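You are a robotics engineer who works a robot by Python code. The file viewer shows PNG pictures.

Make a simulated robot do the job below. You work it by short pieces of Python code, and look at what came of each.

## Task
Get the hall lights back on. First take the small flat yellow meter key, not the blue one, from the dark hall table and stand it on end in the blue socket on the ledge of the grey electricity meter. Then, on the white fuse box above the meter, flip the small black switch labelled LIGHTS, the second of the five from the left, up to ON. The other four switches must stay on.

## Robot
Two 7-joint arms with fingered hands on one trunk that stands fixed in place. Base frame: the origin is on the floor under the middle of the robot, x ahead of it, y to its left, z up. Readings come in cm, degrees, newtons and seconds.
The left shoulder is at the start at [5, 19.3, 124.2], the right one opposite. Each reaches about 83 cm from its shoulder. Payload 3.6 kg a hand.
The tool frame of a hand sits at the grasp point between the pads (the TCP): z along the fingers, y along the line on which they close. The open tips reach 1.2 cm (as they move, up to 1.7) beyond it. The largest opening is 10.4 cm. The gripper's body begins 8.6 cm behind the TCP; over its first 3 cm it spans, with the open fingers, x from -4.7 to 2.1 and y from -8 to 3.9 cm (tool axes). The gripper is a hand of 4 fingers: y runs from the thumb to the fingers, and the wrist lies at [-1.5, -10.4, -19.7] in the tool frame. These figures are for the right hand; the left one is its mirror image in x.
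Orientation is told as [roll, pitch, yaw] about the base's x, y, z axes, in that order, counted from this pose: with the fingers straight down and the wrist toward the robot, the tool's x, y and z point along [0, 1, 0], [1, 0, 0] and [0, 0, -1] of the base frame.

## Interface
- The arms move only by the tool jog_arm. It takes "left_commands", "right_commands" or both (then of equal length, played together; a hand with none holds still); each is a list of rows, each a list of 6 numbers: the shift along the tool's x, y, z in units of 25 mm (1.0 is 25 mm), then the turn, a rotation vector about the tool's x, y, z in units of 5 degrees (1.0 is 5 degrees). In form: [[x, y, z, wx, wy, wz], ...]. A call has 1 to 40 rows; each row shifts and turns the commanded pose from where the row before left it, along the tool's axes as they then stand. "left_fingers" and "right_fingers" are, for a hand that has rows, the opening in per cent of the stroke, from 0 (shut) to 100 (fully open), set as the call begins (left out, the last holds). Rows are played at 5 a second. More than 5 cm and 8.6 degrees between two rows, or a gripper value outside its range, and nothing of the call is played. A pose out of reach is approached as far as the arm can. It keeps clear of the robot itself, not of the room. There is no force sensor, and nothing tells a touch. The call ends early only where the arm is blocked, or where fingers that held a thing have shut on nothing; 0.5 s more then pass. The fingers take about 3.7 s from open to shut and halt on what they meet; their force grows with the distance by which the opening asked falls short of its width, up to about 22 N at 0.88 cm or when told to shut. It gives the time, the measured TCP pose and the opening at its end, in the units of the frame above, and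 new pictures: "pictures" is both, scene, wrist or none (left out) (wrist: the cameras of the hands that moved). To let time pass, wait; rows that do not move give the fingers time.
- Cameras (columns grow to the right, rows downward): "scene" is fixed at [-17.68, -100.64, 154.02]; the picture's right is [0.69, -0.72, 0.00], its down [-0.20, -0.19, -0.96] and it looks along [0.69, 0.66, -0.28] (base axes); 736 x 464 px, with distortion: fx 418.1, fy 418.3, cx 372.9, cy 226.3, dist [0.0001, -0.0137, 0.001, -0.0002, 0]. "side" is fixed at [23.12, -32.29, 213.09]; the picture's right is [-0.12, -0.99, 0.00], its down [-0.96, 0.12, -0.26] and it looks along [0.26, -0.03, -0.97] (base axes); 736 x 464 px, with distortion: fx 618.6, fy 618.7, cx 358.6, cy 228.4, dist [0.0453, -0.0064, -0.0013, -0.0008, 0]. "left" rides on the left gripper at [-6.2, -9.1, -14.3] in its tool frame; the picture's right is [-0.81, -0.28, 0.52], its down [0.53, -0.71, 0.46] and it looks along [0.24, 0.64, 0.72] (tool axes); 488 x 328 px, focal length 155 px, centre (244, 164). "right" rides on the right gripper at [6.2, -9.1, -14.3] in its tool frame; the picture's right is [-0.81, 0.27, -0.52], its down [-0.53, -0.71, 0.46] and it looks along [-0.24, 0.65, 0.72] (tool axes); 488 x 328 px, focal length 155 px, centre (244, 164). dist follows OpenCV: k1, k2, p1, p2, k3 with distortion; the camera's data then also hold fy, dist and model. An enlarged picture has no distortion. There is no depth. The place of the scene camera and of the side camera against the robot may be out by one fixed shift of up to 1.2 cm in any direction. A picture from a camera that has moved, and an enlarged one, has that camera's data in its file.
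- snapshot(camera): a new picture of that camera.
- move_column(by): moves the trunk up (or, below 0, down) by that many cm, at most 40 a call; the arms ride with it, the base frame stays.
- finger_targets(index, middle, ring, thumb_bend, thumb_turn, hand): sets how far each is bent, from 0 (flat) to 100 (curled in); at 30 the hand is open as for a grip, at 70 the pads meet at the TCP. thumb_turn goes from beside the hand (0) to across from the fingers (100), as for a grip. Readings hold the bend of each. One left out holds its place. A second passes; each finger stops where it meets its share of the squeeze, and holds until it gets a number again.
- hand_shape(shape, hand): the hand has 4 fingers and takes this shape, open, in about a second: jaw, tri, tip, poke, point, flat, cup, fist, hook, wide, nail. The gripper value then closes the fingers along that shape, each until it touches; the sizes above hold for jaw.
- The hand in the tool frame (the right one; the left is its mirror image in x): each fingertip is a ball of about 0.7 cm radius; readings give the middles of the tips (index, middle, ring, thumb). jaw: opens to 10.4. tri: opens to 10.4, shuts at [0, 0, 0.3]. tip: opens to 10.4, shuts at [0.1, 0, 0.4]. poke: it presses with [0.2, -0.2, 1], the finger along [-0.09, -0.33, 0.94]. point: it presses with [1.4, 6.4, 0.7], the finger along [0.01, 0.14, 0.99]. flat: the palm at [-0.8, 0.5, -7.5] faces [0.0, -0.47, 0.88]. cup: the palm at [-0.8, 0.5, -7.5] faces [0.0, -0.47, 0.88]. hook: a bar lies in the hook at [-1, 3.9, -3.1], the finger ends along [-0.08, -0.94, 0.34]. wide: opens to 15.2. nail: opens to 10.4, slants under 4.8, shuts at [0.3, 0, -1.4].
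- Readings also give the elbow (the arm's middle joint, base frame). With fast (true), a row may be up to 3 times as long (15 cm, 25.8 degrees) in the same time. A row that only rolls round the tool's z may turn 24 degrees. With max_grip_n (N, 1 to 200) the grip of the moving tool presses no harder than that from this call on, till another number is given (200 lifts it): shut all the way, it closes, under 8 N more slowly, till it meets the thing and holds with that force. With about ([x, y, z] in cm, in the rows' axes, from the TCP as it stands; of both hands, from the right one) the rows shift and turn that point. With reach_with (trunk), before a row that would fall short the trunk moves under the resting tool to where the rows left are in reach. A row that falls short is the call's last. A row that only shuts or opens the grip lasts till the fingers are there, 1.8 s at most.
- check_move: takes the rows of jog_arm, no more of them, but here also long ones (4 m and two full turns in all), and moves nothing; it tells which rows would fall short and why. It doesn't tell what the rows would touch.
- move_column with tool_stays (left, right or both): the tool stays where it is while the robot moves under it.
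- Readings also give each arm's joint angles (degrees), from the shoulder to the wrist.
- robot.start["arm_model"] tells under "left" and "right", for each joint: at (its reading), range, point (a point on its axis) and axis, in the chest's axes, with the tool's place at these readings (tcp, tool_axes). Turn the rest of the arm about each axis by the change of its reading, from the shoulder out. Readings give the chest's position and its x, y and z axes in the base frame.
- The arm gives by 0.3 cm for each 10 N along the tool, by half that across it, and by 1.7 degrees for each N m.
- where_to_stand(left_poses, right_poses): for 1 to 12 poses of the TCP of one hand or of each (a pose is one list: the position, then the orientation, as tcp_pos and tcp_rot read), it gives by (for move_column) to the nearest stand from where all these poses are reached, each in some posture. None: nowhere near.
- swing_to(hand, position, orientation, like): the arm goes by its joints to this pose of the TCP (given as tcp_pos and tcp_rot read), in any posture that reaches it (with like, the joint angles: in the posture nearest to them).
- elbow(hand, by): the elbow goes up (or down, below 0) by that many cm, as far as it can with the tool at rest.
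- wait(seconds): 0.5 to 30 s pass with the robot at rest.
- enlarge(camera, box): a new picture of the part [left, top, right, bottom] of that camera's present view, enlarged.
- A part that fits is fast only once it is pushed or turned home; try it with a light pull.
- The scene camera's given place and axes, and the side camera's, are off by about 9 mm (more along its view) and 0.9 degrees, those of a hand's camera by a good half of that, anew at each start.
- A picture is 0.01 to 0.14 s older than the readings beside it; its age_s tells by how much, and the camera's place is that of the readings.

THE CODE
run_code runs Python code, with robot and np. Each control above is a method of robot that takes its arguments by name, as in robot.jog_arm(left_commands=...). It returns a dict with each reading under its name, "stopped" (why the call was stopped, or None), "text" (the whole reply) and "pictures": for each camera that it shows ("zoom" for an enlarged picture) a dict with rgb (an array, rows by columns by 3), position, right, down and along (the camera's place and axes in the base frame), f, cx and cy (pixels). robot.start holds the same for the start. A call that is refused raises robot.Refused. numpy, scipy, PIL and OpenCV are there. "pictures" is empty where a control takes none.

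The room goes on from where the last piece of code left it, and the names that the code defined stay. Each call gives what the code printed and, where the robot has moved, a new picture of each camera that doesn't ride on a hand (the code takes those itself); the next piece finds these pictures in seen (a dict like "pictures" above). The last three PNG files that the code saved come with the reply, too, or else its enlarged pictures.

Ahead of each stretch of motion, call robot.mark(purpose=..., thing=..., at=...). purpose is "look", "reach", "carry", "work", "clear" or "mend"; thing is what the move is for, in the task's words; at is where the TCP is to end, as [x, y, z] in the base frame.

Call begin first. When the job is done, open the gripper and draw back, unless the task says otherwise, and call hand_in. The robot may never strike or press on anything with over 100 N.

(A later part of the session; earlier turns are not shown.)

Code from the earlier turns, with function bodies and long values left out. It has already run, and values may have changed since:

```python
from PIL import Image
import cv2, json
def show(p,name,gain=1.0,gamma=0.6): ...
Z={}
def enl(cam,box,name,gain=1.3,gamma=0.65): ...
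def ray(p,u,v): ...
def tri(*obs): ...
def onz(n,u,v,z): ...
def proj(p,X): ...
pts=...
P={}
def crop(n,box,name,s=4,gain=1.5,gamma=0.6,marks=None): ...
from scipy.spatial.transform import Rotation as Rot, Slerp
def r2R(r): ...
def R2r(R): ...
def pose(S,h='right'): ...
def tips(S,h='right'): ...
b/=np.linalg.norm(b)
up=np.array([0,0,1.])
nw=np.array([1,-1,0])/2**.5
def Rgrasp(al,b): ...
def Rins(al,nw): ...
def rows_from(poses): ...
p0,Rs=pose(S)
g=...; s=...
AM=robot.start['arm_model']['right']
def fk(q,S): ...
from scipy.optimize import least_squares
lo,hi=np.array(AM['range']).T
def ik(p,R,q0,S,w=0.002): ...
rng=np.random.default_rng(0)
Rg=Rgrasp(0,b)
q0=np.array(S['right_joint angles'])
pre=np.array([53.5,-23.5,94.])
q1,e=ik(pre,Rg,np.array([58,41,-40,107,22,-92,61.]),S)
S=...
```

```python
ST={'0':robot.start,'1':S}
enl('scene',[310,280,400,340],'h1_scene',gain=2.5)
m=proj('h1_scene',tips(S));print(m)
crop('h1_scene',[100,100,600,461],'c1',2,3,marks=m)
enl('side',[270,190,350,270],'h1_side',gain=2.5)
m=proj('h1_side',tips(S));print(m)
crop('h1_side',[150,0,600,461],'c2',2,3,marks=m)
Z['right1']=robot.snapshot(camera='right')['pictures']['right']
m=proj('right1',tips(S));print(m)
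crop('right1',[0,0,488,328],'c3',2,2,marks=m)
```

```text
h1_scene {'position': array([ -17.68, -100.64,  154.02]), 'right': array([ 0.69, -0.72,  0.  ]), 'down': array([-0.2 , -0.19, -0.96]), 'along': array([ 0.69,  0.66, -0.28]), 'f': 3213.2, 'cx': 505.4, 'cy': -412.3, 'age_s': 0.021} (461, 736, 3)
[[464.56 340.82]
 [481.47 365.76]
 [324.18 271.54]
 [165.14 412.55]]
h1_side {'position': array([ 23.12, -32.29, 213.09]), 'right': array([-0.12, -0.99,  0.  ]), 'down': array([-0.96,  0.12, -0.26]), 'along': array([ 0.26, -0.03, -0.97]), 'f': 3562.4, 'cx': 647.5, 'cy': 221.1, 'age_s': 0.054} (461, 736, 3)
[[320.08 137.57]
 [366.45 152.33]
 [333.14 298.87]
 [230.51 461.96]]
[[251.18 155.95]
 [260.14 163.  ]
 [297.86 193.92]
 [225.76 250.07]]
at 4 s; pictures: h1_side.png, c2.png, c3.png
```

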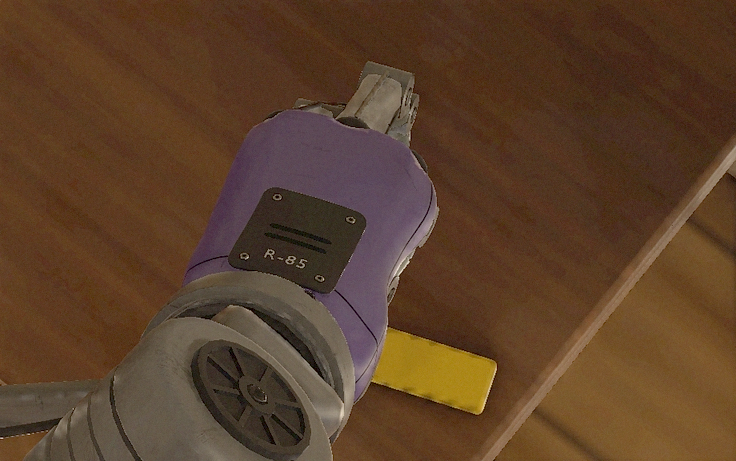

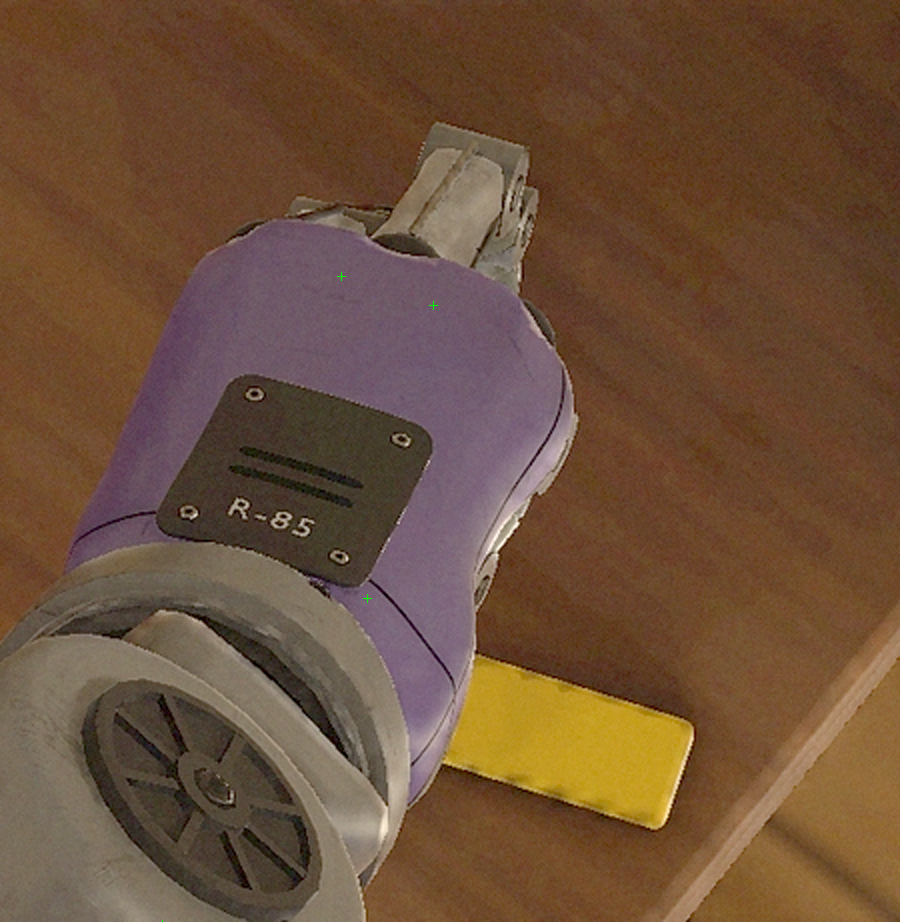

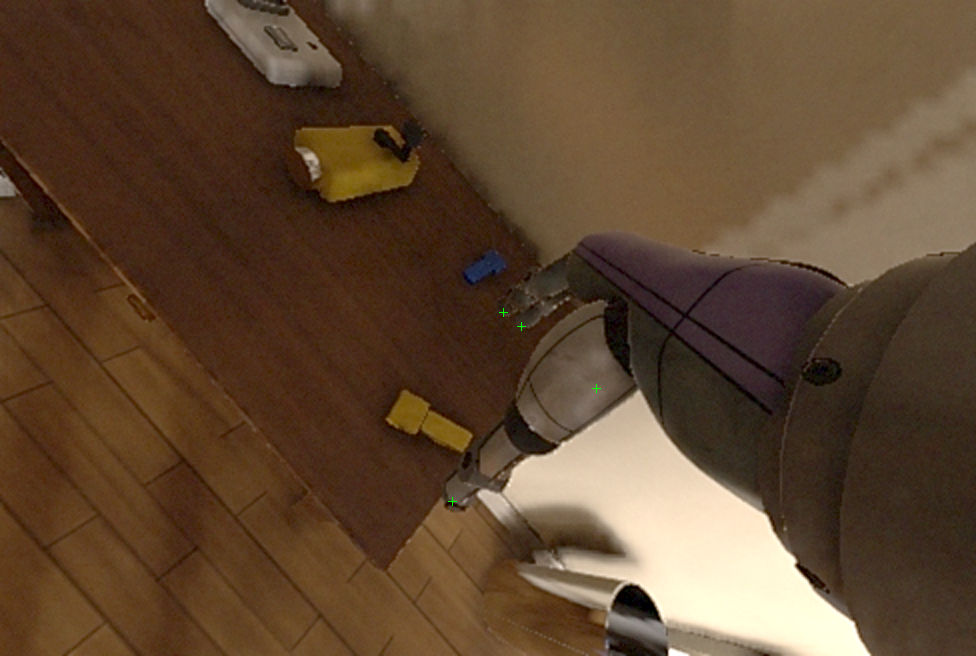

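```python
r=robot.enlarge(camera='right',box=[170,135,290,265]);Z['r1z']=r['pictures']['zoom']
m=proj('r1z',tips(S));print(m,Z['r1z']['rgb'].shape,Z['r1z']['f'])
h,w=Z['r1z']['rgb'].shape[:2]
crop('r1z',[0,0,w,h],'d1',2,2.5,marks=m)
m=proj('h1_scene',tips(S))
crop('h1_scene',[100,100,600,461],'d2',2,4,marks=m)
crop('side',[380,360,460,440],'d3',8,4)
```

```text
[[297.42  52.9 ]
 [320.02  70.66]
 [415.22 148.7 ]
 [233.27 290.4 ]] (328, 488, 3) 390.9
at 4 s; pictures: d1.png, d2.png, d3.png
```

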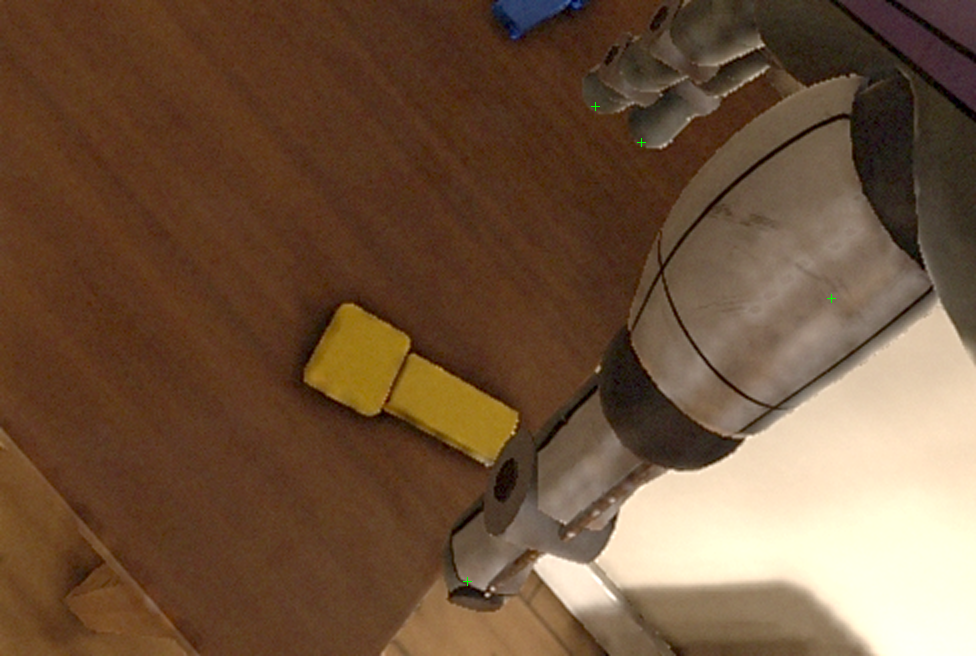

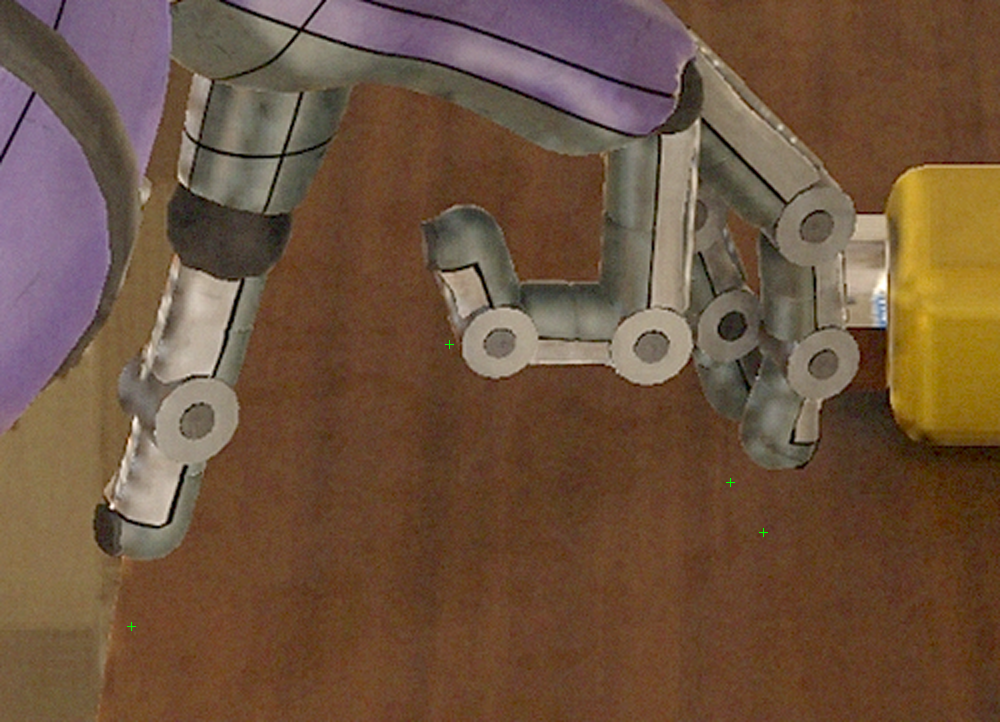

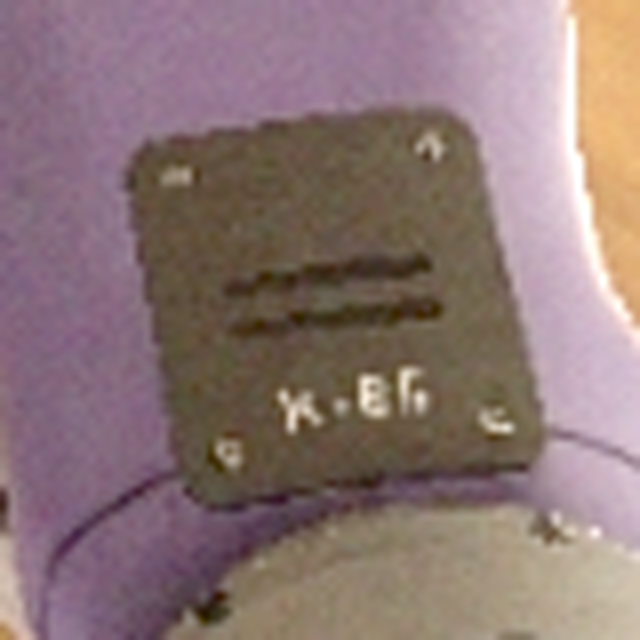

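```python
def camof(n):
    p=Z[n]['position']
    if np.allclose(p,Z['scene']['position'],atol=.05): return 0
    if np.allclose(p,Z['side']['position'],atol=.05): return 1
    return 2
CE=np.zeros((3,6))
def cc(n,ce=None):
    ce=CE if ce is None else ce
    p=Z[n];e=ce[camof(n)];A=np.array([p['right'],p['down'],p['along']]).T
    B=A@Rot.from_rotvec(np.radians(e[3:])).as_matrix()
    q=dict(p);q['position']=p['position']+A@e[:3];q['right'],q['down'],q['along']=B.T;return q
def rays(p,uv):
    uv=np.atleast_2d(np.array(uv,float))
    if p.get('dist') is not None:
        K=np.array([[p['f'],0,p['cx']],[0,p.get('fy',p['f']),p['cy']],[0,0,1]])
        xy=cv2.undistortPoints(uv[:,None],K,np.array(p['dist']))[:,0]
    else: xy=(uv-[p['cx'],p['cy']])/p['f']
    d=p['along']+xy[:,:1]*p['right']+xy[:,1:]*p['down'];return d/np.linalg.norm(d,axis=1)[:,None],xy
def pres(p,X,uv):
    _,xy=rays(p,uv);d=X-p['position'];return (np.array([d@p['right'],d@p['down']])/(d@p['along'])-xy[0])*p['f']
SG=np.array([[i,j,k] for i in(-1,1) for j in(-1,1) for k in(-1,1)]);ED=np.array([(i,j) for i in range(8) for j in range(i) if np.abs(SG[i]-SG[j]).sum()==2])
def boxd(o,D,c,R,h,r):
    V=c+(SG*(np.array(h)-r))@R.T-o
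    Pp=V[None]-(D@V.T)[:,:,None]*D[:,None]
    a=Pp[:,ED[:,0]];e=Pp[:,ED[:,1]]-a
    t=np.clip(-(a*e).sum(2)/((e*e).sum(2)+1e-12),0,1)
    d=np.linalg.norm(a+t[...,None]*e,axis=2).min(1)
    ol=R.T@(o-c);Dl=D@R;hh=np.array(h)-r
    t1=(-hh-ol)/Dl;t2=(hh-ol)/Dl
    ins=np.minimum(t1,t2).max(1)<np.maximum(t1,t2).min(1)
    return np.where(ins,-d,d)-r
def keyd(p,uv,c,R,dm):
    # R: x toward blade tip, y width, z thickness ; c head centre
    Lh,W,T,rh,Lt,wb,Tb,rb=dm;D,_=rays(p,uv);o=p['position']
    return np.minimum(boxd(o,D,c,R,[Lh/2,W/2,T/2],rh),boxd(o,D,c+R[:,0]*(Lt+Lh/2-0.1)/2,R,[(Lt-Lh/2+0.1)/2,wb/2,Tb/2],rb))
def ycont(n,box=None,step=4,th=None):
    a=cv2.GaussianBlur(Z[n]['rgb'].astype(np.float32),(0,0),0.8)
    s=(a[...,1]-a[...,2])/(a[...,0]+6)
    m=(s>(th or 0.42)).astype(np.uint8)
    if box is not None:
        mm=np.zeros_like(m);mm[box[1]:box[3],box[0]:box[2]]=1;m*=mm
    m=cv2.morphologyEx(m,cv2.MORPH_OPEN,np.ones((3,3)));m=cv2.morphologyEx(m,cv2.MORPH_CLOSE,np.ones((3,3)))
    m4=cv2.resize(cv2.GaussianBlur(m.astype(np.float32),(0,0),0.7),None,fx=4,fy=4,interpolation=cv2.INTER_LINEAR)>0.5
    cs,_=cv2.findContours(m4.astype(np.uint8),cv2.RETR_EXTERNAL,cv2.CHAIN_APPROX_NONE)
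    c=max(cs,key=len)[:,0][::step*4];return (c+0.5)/4-0.5
def dots(n,box,pts,s,gain=2.5):
    a=Z[n]['rgb'][box[1]:box[3],box[0]:box[2]].astype(float)/255
    a=cv2.resize((np.clip(a*gain,0,1)**.6*255).astype(np.uint8),None,fx=s,fy=s,interpolation=cv2.INTER_CUBIC)
    for m in pts: cv2.circle(a,(int((m[0]-box[0]+.5)*s),int((m[1]-box[1]+.5)*s)),1,(0,255,255),-1)
    return a
def stack(ims,name):
    H=max(i.shape[0] for i in ims);Image.fromarray(np.hstack([np.pad(i,((0,H-i.shape[0]),(0,0),(0,0))) for i in ims])).save(name+'.png')
KB={'k_side':[200,120,520,320],'k_scene':[240,110,420,290],'r1z':[140,140,270,245]}
KC={n:ycont(n,bx) for n,bx in KB.items()}
stack([dots(n,KB[n],KC[n],s) for n,s in zip(KB,[2,2,4])],'c1')
```

```text
at 4 s; pictures: c1.png
```

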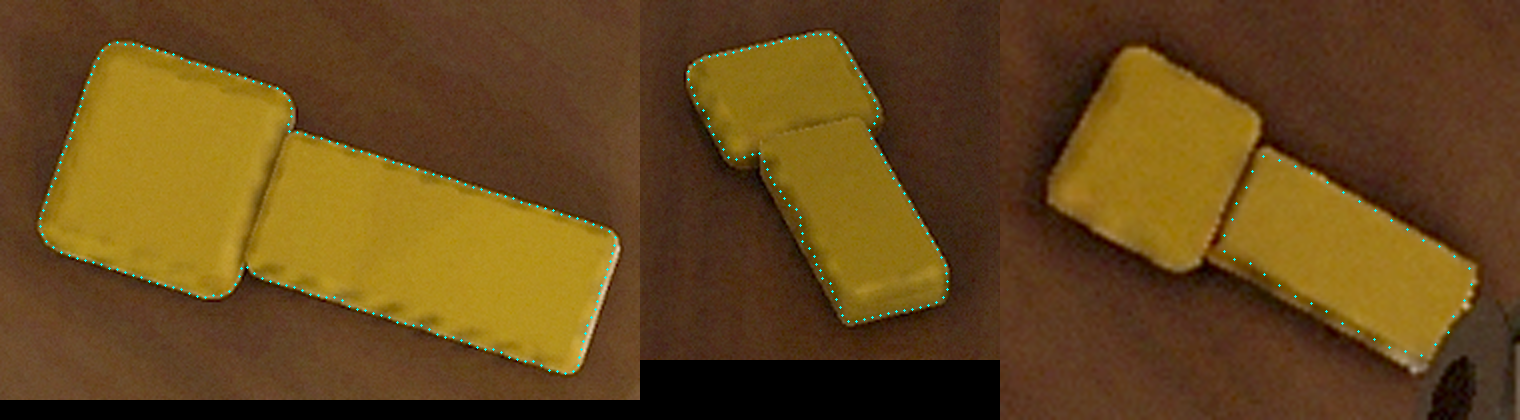

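```python
KC={n:ycont(n,KB[n],th=t,step=st) for n,t,st in zip(KB,[.40,.33,.32],[8,5,3])}
KC['r1z']=np.array([c for c in KC['r1z'] if not (c[0]>238 and c[1]>213)])
# observations: (picture, uv, sigma_px, kind, id)
OB=[]
def otip(n,st,i,uv,sg=2,h='right'): OB.append((n,uv,sg,'X',tips(ST[st],h)[i]))
otip('h_scene','0',0,(541,349),2.5);otip('h_scene','0',1,(579,354),2.5);otip('h_scene','0',2,(612,342),2.5);otip('h_scene','0',3,(218,352),2.5)
otip('h_scene','0',3,(114,405),2.5,'left');otip('h_scene','0',0,(373,400),2.5,'left')
f=lambda u,v:(100+u/2-.25,100+v/2-.25)
otip('h1_scene','1',1,f(780,431));otip('h1_scene','1',0,f(738,381),4);otip('h1_scene','1',2,f(464,244));otip('h1_scene','1',3,f(147,516))
f=lambda u,v:(u/2-.25,v/2-.25)
otip('r1z','1',0,f(607,89),1.2);otip('r1z','1',1,f(653,125),1.2);otip('r1z','1',3,f(482,568),2)
for i,(a,c) in enumerate(zip([(178,176),(430,147),(228,453),(496,419)],[(254,394),(401,440),(188,512),(339,556)])):
    OB.append(('side',(380+a[0]/8-.44,360+a[1]/8-.44),.7,'T',('scr%d'%i,'0')))
    OB.append(('h1_side',(150+c[0]/2-.25,c[1]/2-.25),2,'T',('scr%d'%i,'1')))
WP={}
for k in ['sock near-wallside','sock near-roomside','sock far-wallside','sock far-roomside','lights plate top R','lights plate top L','sockets plate top R','main plate top L']:
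    WP[k]=P[k].copy()
    for n,u,v in pts[k]: OB.append((n,(u,v),Z[n]['f']/800,'W',k))
WP['bk']=P['blue key'].copy()
for n,uv,sg in [('side',(337,157),1),('m_scene',(186,216),2),('right1',(242,133.5),1),('right0',(207,158.3),1)]: OB.append((n,uv,sg,'W','bk'))
TP={'scr%d'%i:np.array([-1,-3,-13.]) for i in range(4)}
KP=np.array([54,-24,81.5,-114.3]);DM=np.array([2.8,3,1,.35,6.3,2,1,.2])
def keyR(a): return Rot.from_euler('z',a,degrees=True).as_matrix()
EXTRA=[]
def BA():
    global CE,KP,DM
    wk=list(WP);tk=list(TP)
    x0=np.r_[CE.ravel(),KP,DM,np.array([WP[k] for k in wk]).ravel(),np.array([TP[k] for k in tk]).ravel()]
    def un(x):
        a=30+3*len(wk);return x[:18].reshape(3,6),x[18:22],x[22:30],dict(zip(wk,x[30:a].reshape(-1,3))),dict(zip(tk,x[a:].reshape(-1,3)))
    def F(x):
        ce,kp,dm,wp,tp=un(x);C={n:cc(n,ce) for n in set([o[0] for o in OB])|set(KC)};r=[]
        for n,uv,sg,kd,i in OB:
            if kd=='X':X=i
            elif kd=='W':X=wp[i]
            else:
                p,R=pose(ST[i[1]]);X=p+R@tp[i[0]]
            r.append(pres(C[n],X,uv)/sg)
        for n in KC: r.append(keyd(C[n],KC[n],kp[:3],keyR(kp[3]),dm)/0.06)
        r.append((ce/np.array([[.8,.8,1,.6,.6,.6]]*2+[[.3,.3,.4,.35,.35,.35]])).ravel())
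        for e in EXTRA: r.append(e(wp))
        return np.concatenate(r)
    r=least_squares(F,x0,loss='soft_l1',f_scale=1.5,max_nfev=40)
    CE,KP,DM,wp,tp=un(r.x);WP.update(wp);TP.update(tp)
    sd=np.sqrt(np.diag(np.linalg.pinv(r.jac.T@r.jac)))
    print('CE',CE,'\nKP',KP,sd[18:22],'\nDM',DM,'cost',r.cost)
    print('res',np.linalg.norm(r.fun[:2*len(OB)].reshape(-1,2),axis=1))
    for k in wp:print(k,wp[k])
    print(tp)
EXTRA.append(lambda wp:np.array([wp['main plate top L'][2]-wp['lights plate top L'][2],wp['lights plate top R'][2]-wp['sockets plate top R'][2]])/.05)
BA()
stack([dots(n,KB[n],KC[n],s) for n,s in zip(KB,[2,2,4])],'c1')
```

```text
CE [[ 0.39 -0.35 -0.24 -0.97 -0.42 -0.58]
 [-0.42  0.34  0.63 -0.02 -0.16 -0.32]
 [-0.26  0.13  0.07 -0.93 -0.21 -0.37]] 
KP [  54.8   -23.14   80.31 -114.2 ] [0.07 0.07 0.08 0.2 ] 
DM [ 3.12  3.02  0.65 -0.06  6.49  2.22  0.25 -0.03] cost 39.19958601683715
res [2.3  0.22 0.62 0.2  0.23 0.57 1.54 0.46 0.45 0.87 0.53 0.06 2.24 0.02
 0.03 0.04 0.04 0.02 0.02 0.02 0.03 0.2  0.13 0.17 0.12 0.3  0.21 0.26
 0.18 0.5  0.51 0.13 0.14 0.47 0.44 0.32 0.46 0.47 0.83 0.62 0.84]
sock near-wallside [ 41.65 -69.87 100.55]
sock near-roomside [ 39.73 -68.   100.5 ]
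sock far-wallside [ 44.61 -66.95 100.45]
sock far-roomside [ 42.73 -65.04 100.41]
lights plate top R [ 48.08 -66.68 147.6 ]
lights plate top L [ 51.15 -63.59 147.54]
sockets plate top R [ 43.32 -71.44 147.59]
main plate top L [ 55.89 -58.82 147.53]
bk [ 75.19 -32.73  80.32]
{'scr0': array([ -0.2 ,   0.07, -11.39]), 'scr1': array([ -2.62,   0.06, -11.38]), 'scr2': array([ -0.19,  -2.4 , -13.17]), 'scr3': array([ -2.63,  -2.38, -13.27])}
at 4 s; pictures: c1.png
```

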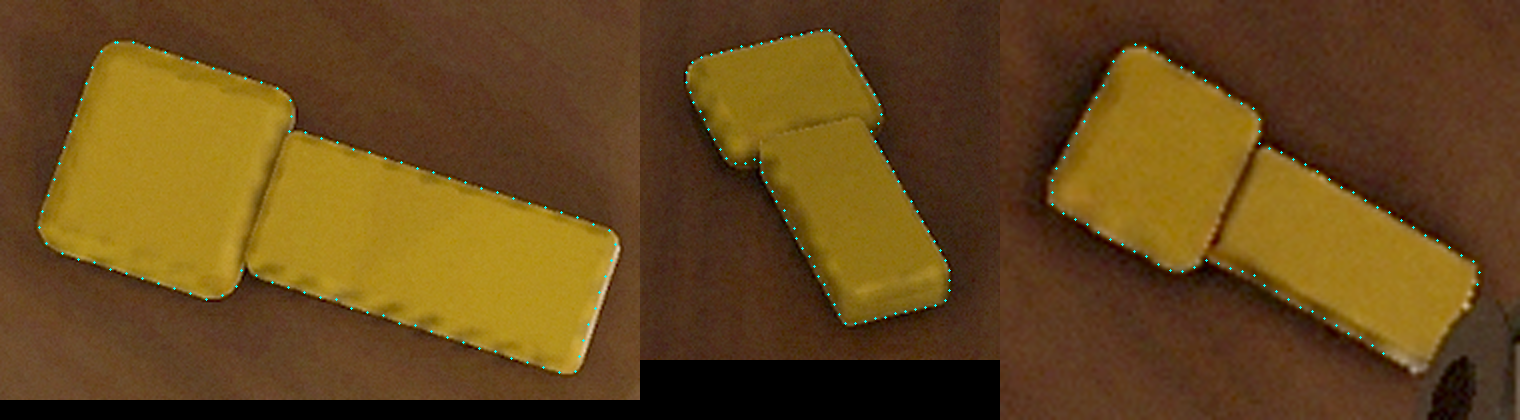

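```python
def boxd(o,D,c,R,h,r):
    r=abs(r);hh=np.maximum(np.array(h)-r,1e-3)
    V=c+(SG*hh)@R.T-o
    Pp=V[None]-(D@V.T)[:,:,None]*D[:,None]
    a=Pp[:,ED[:,0]];e=Pp[:,ED[:,1]]-a
    t=np.clip(-(a*e).sum(2)/((e*e).sum(2)+1e-12),0,1)
    d=np.linalg.norm(a+t[...,None]*e,axis=2).min(1)
    s=[]
    for k in range(3):
        n=np.cross(D,R[:,k]);n/=np.linalg.norm(n,axis=1)[:,None]
        s.append(np.abs(n@(c-o))-np.abs(n@R)@hh)
    s=np.max(s,0)
    return np.where(s<0,s,d)-r
DM=np.array([2.8,3,1,.35,6.3,2,1,.2]);KP[2]=80.8
BA()
```

```text
code13:46: RuntimeWarning: invalid value encountered in sqrt
  sd=np.sqrt(np.diag(np.linalg.pinv(r.jac.T@r.jac)))
CE [[ 0.36 -0.29 -0.28 -0.93 -0.4  -0.56]
 [-0.62  0.35  0.42  0.01 -0.12 -0.35]
 [-0.26  0.19  0.04 -0.8  -0.22 -0.52]] 
KP [  54.82  -23.     80.43 -114.39] [0.08 0.07 0.08 0.2 ] 
DM [2.96 3.22 0.86 0.43 6.47 2.06 0.96 0.19] cost 28.69765857074082
res [2.29 0.27 0.56 0.09 0.35 0.65 1.61 0.44 0.5  0.95 0.7  0.16 2.77 0.02
 0.03 0.02 0.02 0.01 0.01 0.03 0.03 0.09 0.06 0.09 0.06 0.22 0.16 0.2
 0.14 0.53 0.52 0.11 0.13 0.38 0.41 0.25 0.39 0.26 0.76 0.53 0.84]
sock near-wallside [ 41.71 -69.84 100.45]
sock near-roomside [ 39.78 -67.97 100.41]
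sock far-wallside [ 44.68 -66.91 100.35]
sock far-roomside [ 42.79 -64.99 100.32]
lights plate top R [ 48.17 -66.65 147.57]
lights plate top L [ 51.26 -63.56 147.51]
sockets plate top R [ 43.4  -71.43 147.56]
main plate top L [ 56.02 -58.77 147.5 ]
bk [ 75.29 -32.65  80.27]
{'scr0': array([ -0.04,   0.05, -11.43]), 'scr1': array([ -2.47,   0.04, -11.43]), 'scr2': array([ -0.04,  -2.43, -13.22]), 'scr3': array([ -2.48,  -2.41, -13.32])}
at 4 s; pictures: none, as the robot has not moved
```

```python
def line(p0,A,p1,B,n,ease=True):
    rv=Rot.from_matrix(A.T@B).as_rotvec();out=[]
    for t in np.linspace(0,1,n+1):
        s=(0.35*t+0.65*(3*t*t-2*t**3)) if ease else t
        out.append((p0+(p1-p0)*s,A@Rot.from_rotvec(rv*s).as_matrix()))
    return out
def brief(S):
    for k in ['stopped','time_s','right_tcp_pos','right_tcp_rot','right_grip_width','right_bend','right_fingertips','right_joint angles','right_elbow']: print(k,S.get(k))
    print('tips',tips(S))
def go(p1,B,n,**kw):
    global S
    p,A=pose(S);S=robot.jog_arm(right_commands=rows_from(line(p,A,np.array(p1,float),A if B is None else B,n)),**kw);brief(S);return S
b=keyR(KP[3])[:,0];Rg=Rgrasp(0,b)
t=np.array([KP[0],KP[1],83.3])
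robot.mark(purpose='reach',thing='yellow meter key',at=t.tolist())
go(t,Rg,8,right_fingers=46);ST['2']=S
def zoomat(cam,X,name,half,gain=2.5):
    p=cc(cam) if cam!='right' else None
    if cam=='right':
        Z['_r']=robot.snapshot(camera='right')['pictures']['right'];p=cc('_r')
    u,v=proj(p,X);bx=[int(u-half*1.5),int(v-half),int(u+half*1.5),int(v+half)]
    H,W=p['rgb'].shape[:2];bx=[max(bx[0],0),max(bx[1],0),min(bx[2],W),min(bx[3],H)]
    Z[name]=robot.enlarge(camera=cam,box=bx)['pictures']['zoom'];return Z[name]
def view(name,out,s=1,gain=2.5,X=None):
    h,w=Z[name]['rgb'].shape[:2];m=None if X is None else proj(cc(name),X)
    if m is not None: print(name,m)
    crop(name,[0,0,w,h],out,s,gain,marks=m)
zoomat('scene',KP[:3]+[0,0,1.5],'h2_scene',25);zoomat('right',KP[:3]+[0,0,1],'r2z',45)
view('h2_scene','e1',2,3.5,np.vstack([tips(S),KP[:3]]));view('r2z','e2',2,2.5,np.vstack([tips(S),KP[:3]]))
```

```text
stopped None
time_s 6.4
right_tcp_pos [54.82, -22.91, 83.39]
right_tcp_rot [0.2, -0.2, -24.2]
right_grip_width 4.72
right_bend [52.0, 52.0, 95.0, 53.0, 100.0]
right_fingertips [[0.85, 3.17, 0.44], [-0.94, 3.08, 0.46], [-2.45, -0.69, -5.48], [0.05, -3.21, 0.26]]
right_joint angles [50.9, 34.9, -42.0, 94.3, 12.5, -77.4, 62.8]
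right_elbow [20.23, -35.39, 102.29]
tips [[ 58.06 -23.43  82.96]
 [ 57.25 -25.03  82.94]
 [ 53.16 -24.87  88.86]
 [ 51.91 -21.55  83.12]]
h2_scene [[451.36 176.61]
 [468.02 208.03]
 [369.63  93.36]
 [269.66 227.48]
 [369.3  281.39]]
r2z [[271.36  66.09]
 [310.31  94.61]
 [464.97 151.58]
 [235.93 245.57]
 [230.42 175.58]]
at 6 s; pictures: scene, side, e1.png, e2.png
```

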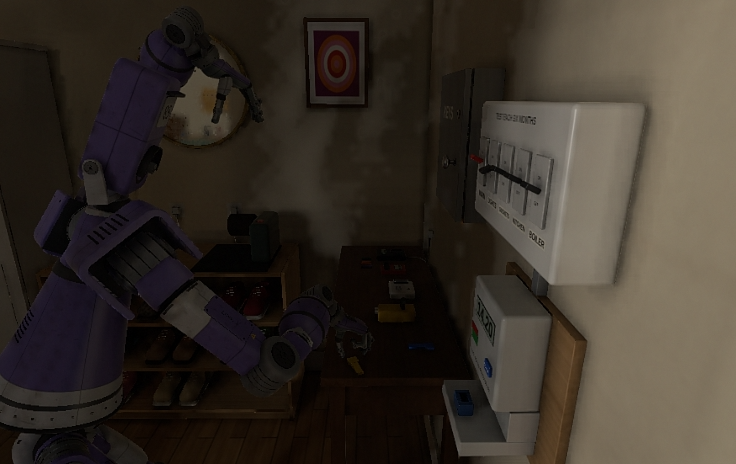

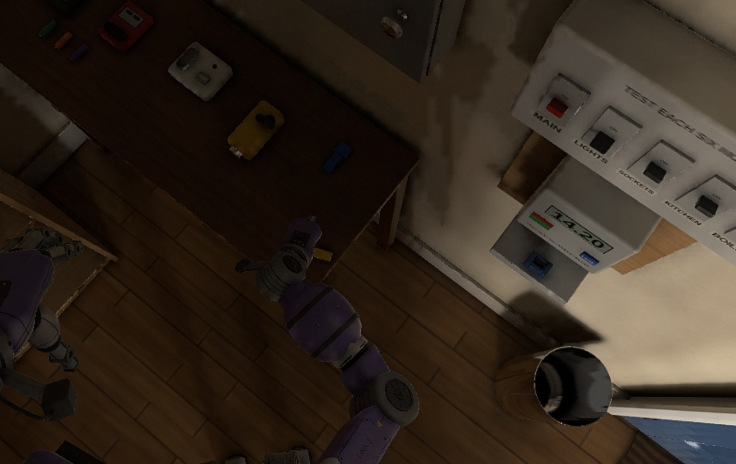

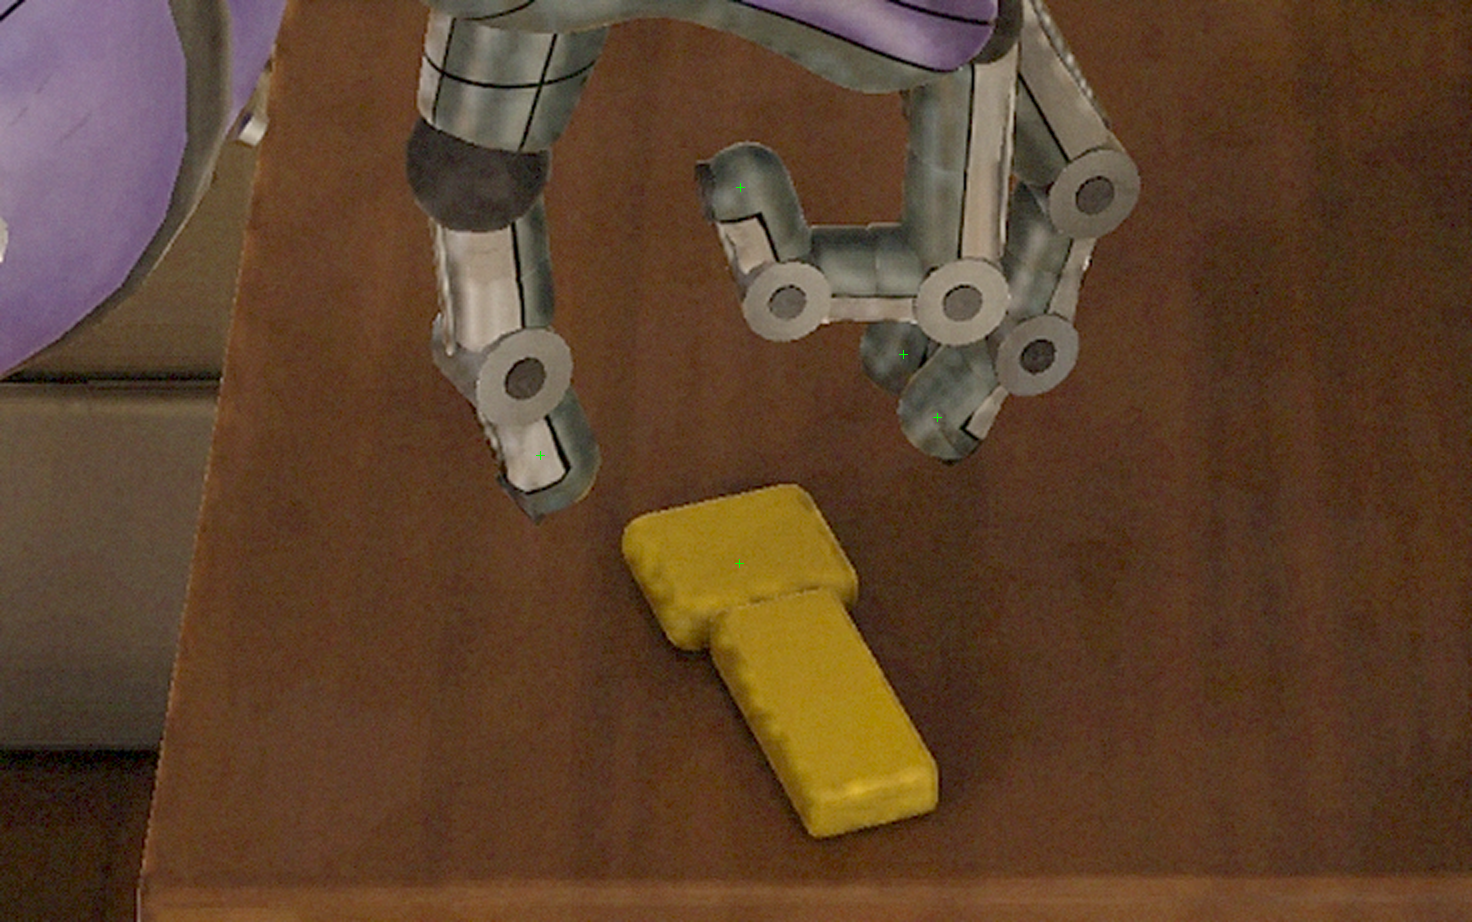

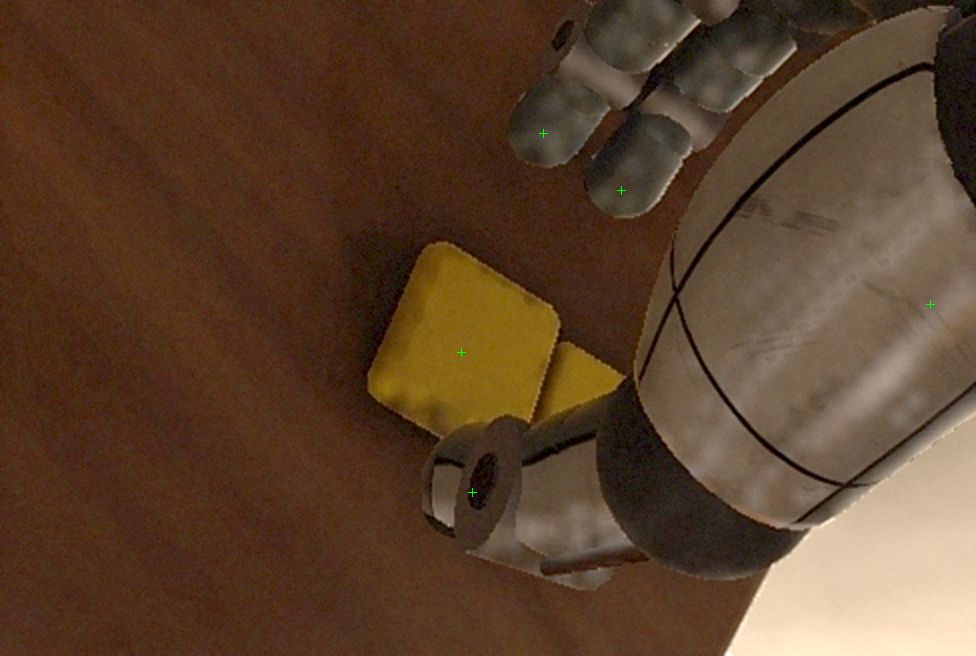

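```python
f=lambda u,v:(u/2-.25,v/2-.25)
otip('h2_scene','2',1,f(942,415));otip('h2_scene','2',0,f(904,350),3);otip('h2_scene','2',2,f(747,185));otip('h2_scene','2',3,f(548,458),3)
otip('r2z','2',0,f(546,130),1.5);otip('r2z','2',1,f(624,181),1.5)
c=ycont('r2z',[170,110,330,230],4,.32)
KC['r2z']=np.array([q for q in c if (q[1]<186 and q[0]<308) or q[0]<214])
KC['h2_scene']=ycont('h2_scene',[305,235,480,430],6,.33)
BA()
stack([dots('r2z',[170,110,330,230],KC['r2z'],4),dots('h2_scene',[305,235,480,430],KC['h2_scene'],3)],'c1')
```

```text
CE [[ 0.39 -0.37 -0.19 -0.98 -0.43 -0.56]
 [-0.55  0.38  0.54 -0.02 -0.12 -0.41]
 [-0.49  0.3   0.07 -0.78  0.3  -0.96]] 
KP [  54.67  -23.11   80.56 -114.27] [0.04 0.03 0.04 0.18] 
DM [ 3.    3.19 -8.7   0.42  6.49  2.1   1.09  0.35] cost 72.91097048315443
res [2.27 0.28 0.57 0.33 0.32 0.6  1.17 0.69 0.03 0.83 2.08 1.42 4.04 0.05
 0.06 0.03 0.04 0.04 0.05 0.05 0.06 0.03 0.02 0.03 0.02 0.17 0.12 0.15
 0.1  0.57 0.54 0.17 0.17 0.29 0.37 0.28 0.44 0.11 0.78 0.67 0.42 0.9
 0.74 1.42 1.04 1.01 1.31]
sock near-wallside [ 41.64 -69.85 100.57]
sock near-roomside [ 39.71 -67.98 100.53]
sock far-wallside [ 44.6  -66.92 100.46]
sock far-roomside [ 42.71 -65.01 100.43]
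lights plate top R [ 48.11 -66.64 147.59]
lights plate top L [ 51.19 -63.55 147.52]
sockets plate top R [ 43.35 -71.42 147.58]
main plate top L [ 55.94 -58.77 147.51]
bk [ 75.13 -32.75  80.38]
{'scr0': array([ -0.13,   0.03, -11.25]), 'scr1': array([ -2.56,   0.02, -11.25]), 'scr2': array([ -0.13,  -2.45, -13.04]), 'scr3': array([ -2.57,  -2.43, -13.15])}
at 6 s; pictures: c1.png
```

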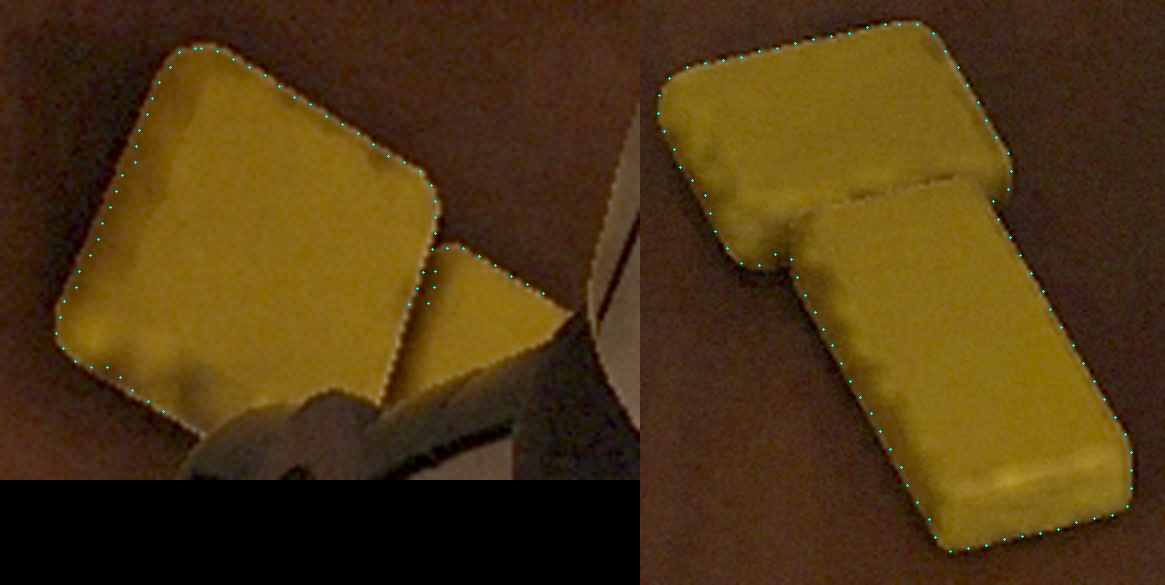

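```python
KC['r2z']=np.array([q for q in KC['r2z'] if not(268<q[0]<283 and q[1]>168)])
def keyd(p,uv,c,R,dm):
    Lh,W,T,rh,Lt,wb,Tb,rb=dm;D,_=rays(p,uv);o=p['position']
    return np.minimum(boxd(o,D,c,R,[Lh/2,W/2,T/2],.38),boxd(o,D,c+R[:,0]*(Lt+Lh/2-0.1)/2,R,[(Lt-Lh/2+0.1)/2,wb/2,T/2],.2))
DM=np.array([3,3.2,.9,.38,6.5,2,.9,.2])
BA()
```

```text
CE [[ 0.42 -0.4  -0.18 -0.99 -0.45 -0.58]
 [-0.59  0.37  0.53 -0.02 -0.1  -0.41]
 [-0.53  0.32 -0.02 -0.7   0.42 -0.81]] 
KP [  54.71  -23.07   80.51 -114.29] [0.04 0.03 0.04 0.18] 
DM [    2.9      3.17     0.87  4007.43     6.5      2.09  2448.2  -2773.05] cost 49.608261757545506
res [2.28 0.25 0.61 0.39 0.22 0.54 1.16 0.69 0.05 0.77 1.76 1.19 4.62 0.04
 0.04 0.01 0.02 0.03 0.04 0.04 0.04 0.07 0.05 0.07 0.05 0.2  0.14 0.18
 0.13 0.55 0.52 0.16 0.17 0.33 0.37 0.28 0.44 0.04 0.57 0.56 0.44 0.89
 0.69 1.42 1.08 0.88 1.32]
sock near-wallside [ 41.66 -69.84 100.57]
sock near-roomside [ 39.74 -67.97 100.53]
sock far-wallside [ 44.62 -66.91 100.47]
sock far-roomside [ 42.74 -65.   100.43]
lights plate top R [ 48.13 -66.62 147.6 ]
lights plate top L [ 51.21 -63.53 147.53]
sockets plate top R [ 43.37 -71.4  147.59]
main plate top L [ 55.96 -58.74 147.52]
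bk [ 75.14 -32.76  80.45]
{'scr0': array([ -0.1 ,   0.04, -11.23]), 'scr1': array([ -2.54,   0.03, -11.23]), 'scr2': array([ -0.1 ,  -2.44, -13.02]), 'scr3': array([ -2.55,  -2.42, -13.14])}
at 6 s; pictures: none, as the robot has not moved
```

```python
DM=np.array([2.9,3.15,.88,.38,6.5,2.05,.88,.2])
t=np.array([54.74,-23.06,81.13]);Rg=Rgrasp(0,keyR(KP[3])[:,0])
robot.mark(purpose='reach',thing='yellow meter key',at=t.tolist())
go(t,Rg,4,right_fingers=40)
zoomat('scene',KP[:3]+[0,0,1.5],'h3_scene',25)
view('h3_scene','e1',1,3.5,np.vstack([tips(S),KP[:3]]))
if abs(pose(S)[0][2]-t[2])<0.2:
    S=robot.jog_arm(right_commands=[[0]*6],right_fingers=0,max_grip_n=10);brief(S)
    zoomat('scene',KP[:3]+[0,0,1.5],'h4_scene',25);zoomat('right',KP[:3],'r4z',45)
    view('h4_scene','e2',2,3.5,np.vstack([tips(S),KP[:3]]));view('r4z','e3',2,2.5,np.vstack([tips(S),KP[:3]]))
```

```text
stopped None
time_s 7.5
right_tcp_pos [54.68, -23.12, 81.18]
right_tcp_rot [0.4, 0.4, -24.2]
right_grip_width 4.23
right_bend [54.0, 54.0, 95.0, 53.0, 100.0]
right_fingertips [[0.85, 2.82, 0.46], [-0.96, 2.82, 0.42], [-2.56, -0.71, -5.55], [0.0, -2.89, 0.22]]
right_joint angles [49.4, 34.2, -42.3, 91.7, 11.5, -74.3, 63.2]
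right_elbow [19.7, -35.16, 101.8]
tips [[ 57.6  -23.5   80.71]
 [ 56.86 -25.15  80.73]
 [ 53.   -25.22  86.72]
 [ 52.04 -21.93  80.98]]
h3_scene [[443.7  234.69]
 [463.05 265.28]
 [375.07 151.65]
 [282.91 280.18]
 [369.36 272.4 ]]
stopped None
time_s 9.0
right_tcp_pos [54.69, -23.11, 81.19]
right_tcp_rot [0.4, 0.4, -24.2]
right_grip_width 2.83
right_bend [59.0, 60.0, 98.0, 59.0, 100.0]
right_fingertips [[0.92, 2.15, 0.33], [-0.92, 2.08, 0.4], [-2.5, -0.69, -6.03], [0.08, -2.27, 0.33]]
right_joint angles [49.4, 34.2, -42.3, 91.7, 11.5, -74.2, 63.2]
right_elbow [19.7, -35.16, 101.8]
tips [[ 57.03 -23.15  80.85]
 [ 56.21 -24.8   80.77]
 [ 53.06 -25.16  87.21]
 [ 52.65 -22.1   80.88]]
h4_scene [[423.47 233.73]
 [440.81 268.32]
 [375.1  136.36]
 [300.88 277.09]
 [369.36 272.4 ]]
r4z [[249.57  96.33]
 [290.   126.48]
 [472.68 153.44]
 [231.52 224.24]
 [247.4  164.53]]
at 9 s; pictures: scene, side, e1.png, e2.png, e3.png
```

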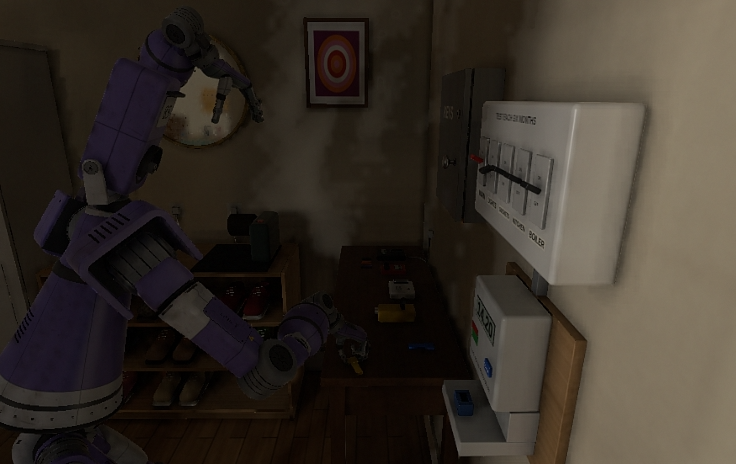

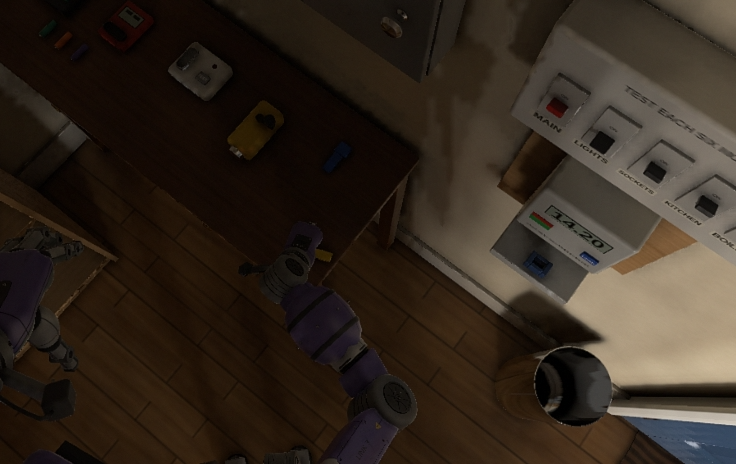

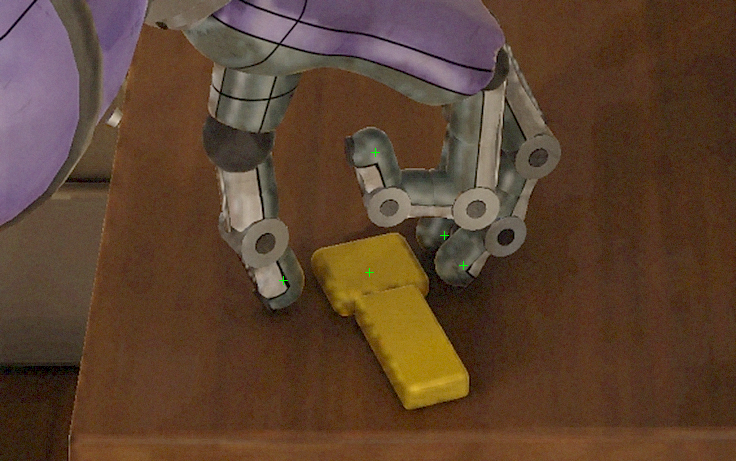

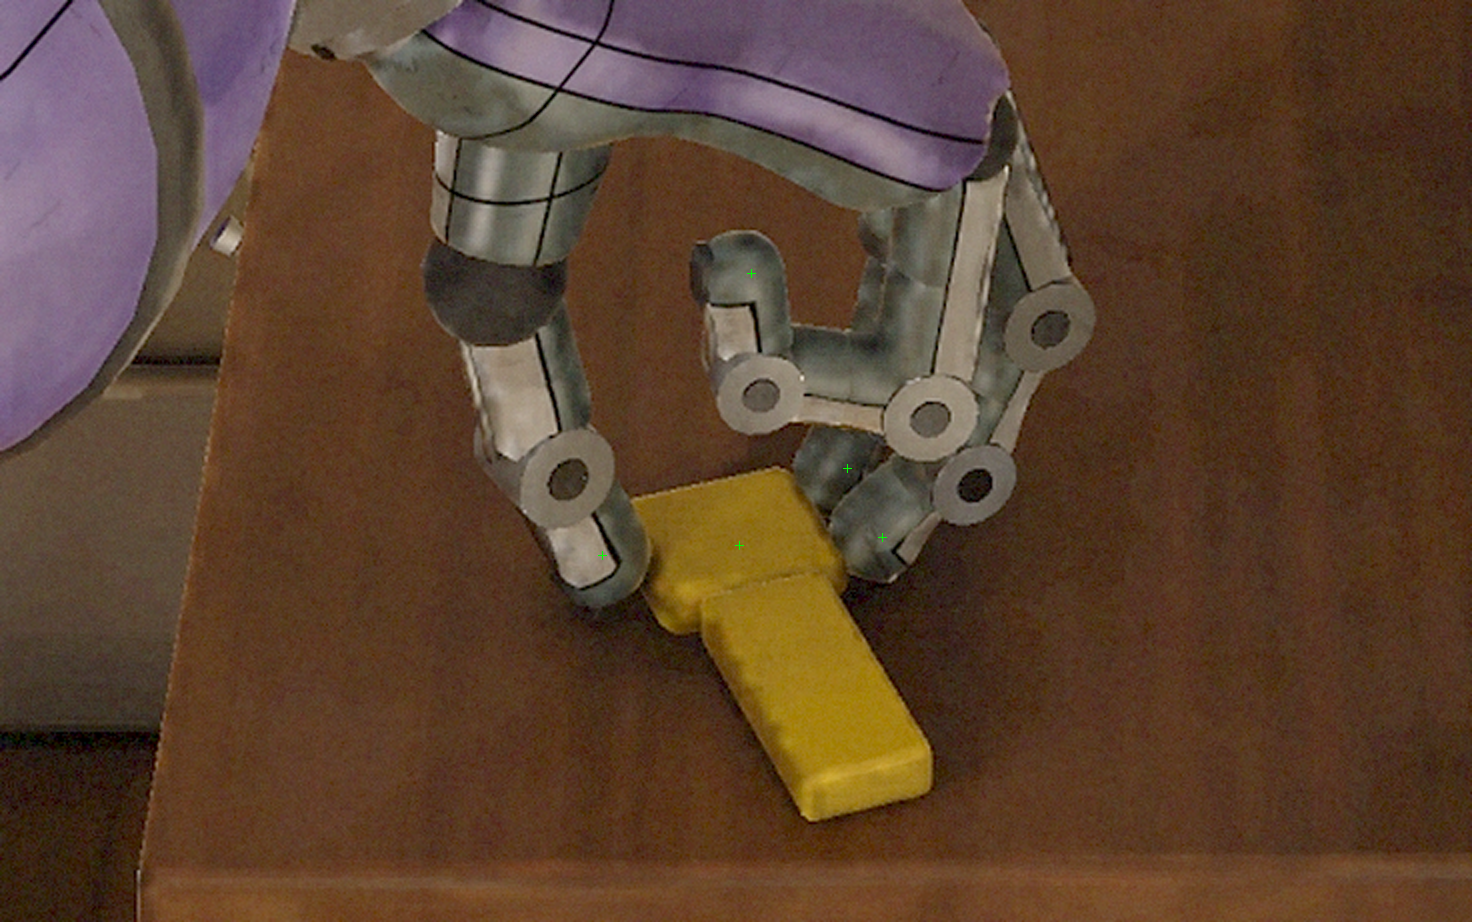

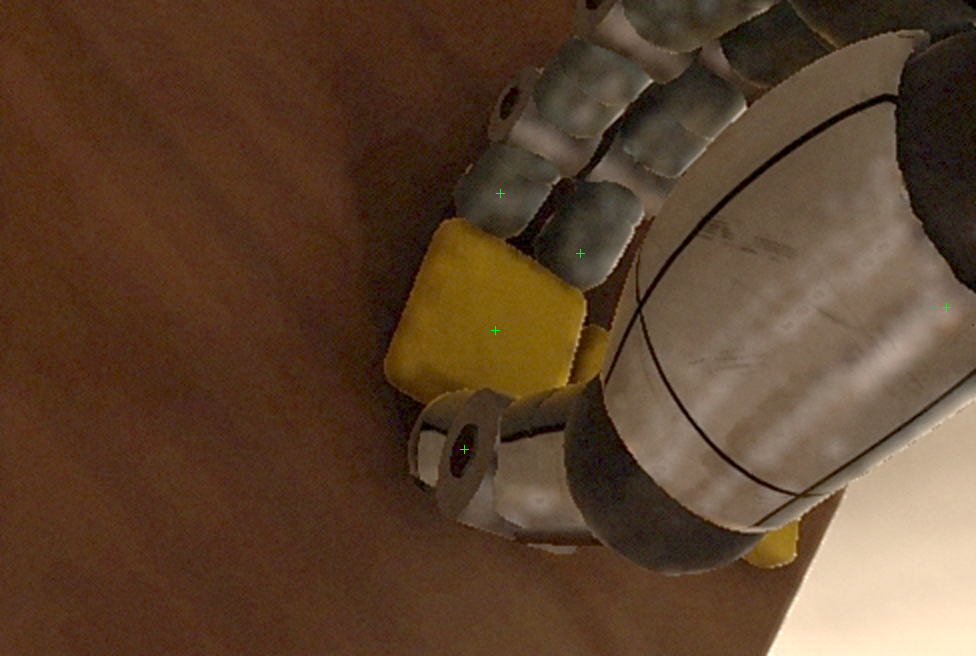

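```python
ST['4']=S
def tric(*obs): return tri(*[(cc(n),u,v) for n,u,v in obs])
aw=WP['sockets plate top R']-WP['main plate top L'];aw[2]=0;aw/=np.linalg.norm(aw);nw=np.cross(up,aw);print(aw,nw,np.degrees(np.arctan2(nw[1],nw[0])))
SC=np.mean([WP[k] for k in WP if k.startswith('sock ')],0);print(SC)
def loc(X): return np.array([(X-SC)@aw,(X-SC)@nw,np.array(X)[...,2]]).T
for k,o in {**{k:pts[k] for k in ['ledge far corner','ledge near corner','meter low near','lights tip']},'load low right':[('s_side',590,283),('s_scene',512,56)],'load top right':[('s_side',607,263),('m_scene',324,261)]}.items():
    X,e=tric(*o);print(k,X,loc(X),e)
robot.mark(purpose='carry',thing='yellow meter key',at=(SC-0.7*nw+up*4).tolist())
p,R=pose(S)
go(p+[-0.5,0,4.5],R,6)
zoomat('scene',pose(S)[0]-[0,0,1],'h5_scene',25);zoomat('right',pose(S)[0]-[0,0,.68],'r5z',45)
view('h5_scene','e2',1,3.5);view('r5z','e3',2,2.5)
```

```text
[-0.71 -0.71  0.  ] [ 0.71 -0.71  0.  ] -44.85898890499191
[ 42.19 -67.43 100.5 ]
ledge far corner [ 46.42 -59.65  97.73] [-8.5  -2.49 97.73] [0.26 0.26]
ledge near corner [ 34.67 -71.86  97.94] [ 8.44 -2.21 97.94] [0. 0.]
meter low near [ 38.55 -75.4  104.31] [  8.21   3.04 104.31] [0. 0.]
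lights tip [ 48.01 -63.5  142.35] [ -6.9    1.35 142.35] [0.02 0.02]
load low right [ 39.07 -73.42 109.7 ] [  6.44   2.01 109.7 ] [0.11 0.11]
load top right [ 39.34 -73.33 111.49] [  6.19   2.14 111.49] [0.05 0.05]
stopped None
time_s 10.7
right_tcp_pos [54.21, -23.17, 85.76]
right_tcp_rot [-0.1, 0.4, -24.7]
right_grip_width 2.82
right_bend [59.0, 60.0, 100.0, 59.0, 100.0]
right_fingertips [[0.81, 2.08, 0.4], [-0.92, 2.08, 0.4], [-2.48, -0.44, -6.45], [0.08, -2.27, 0.33]]
right_joint angles [51.9, 36.8, -41.4, 98.8, 14.8, -81.8, 63.0]
right_elbow [20.47, -36.64, 103.18]
tips [[ 56.44 -23.3   85.34]
 [ 55.71 -24.87  85.35]
 [ 52.82 -25.25  92.22]
 [ 52.18 -22.15  85.45]]
at 11 s; pictures: scene, side, e2.png, e3.png
```

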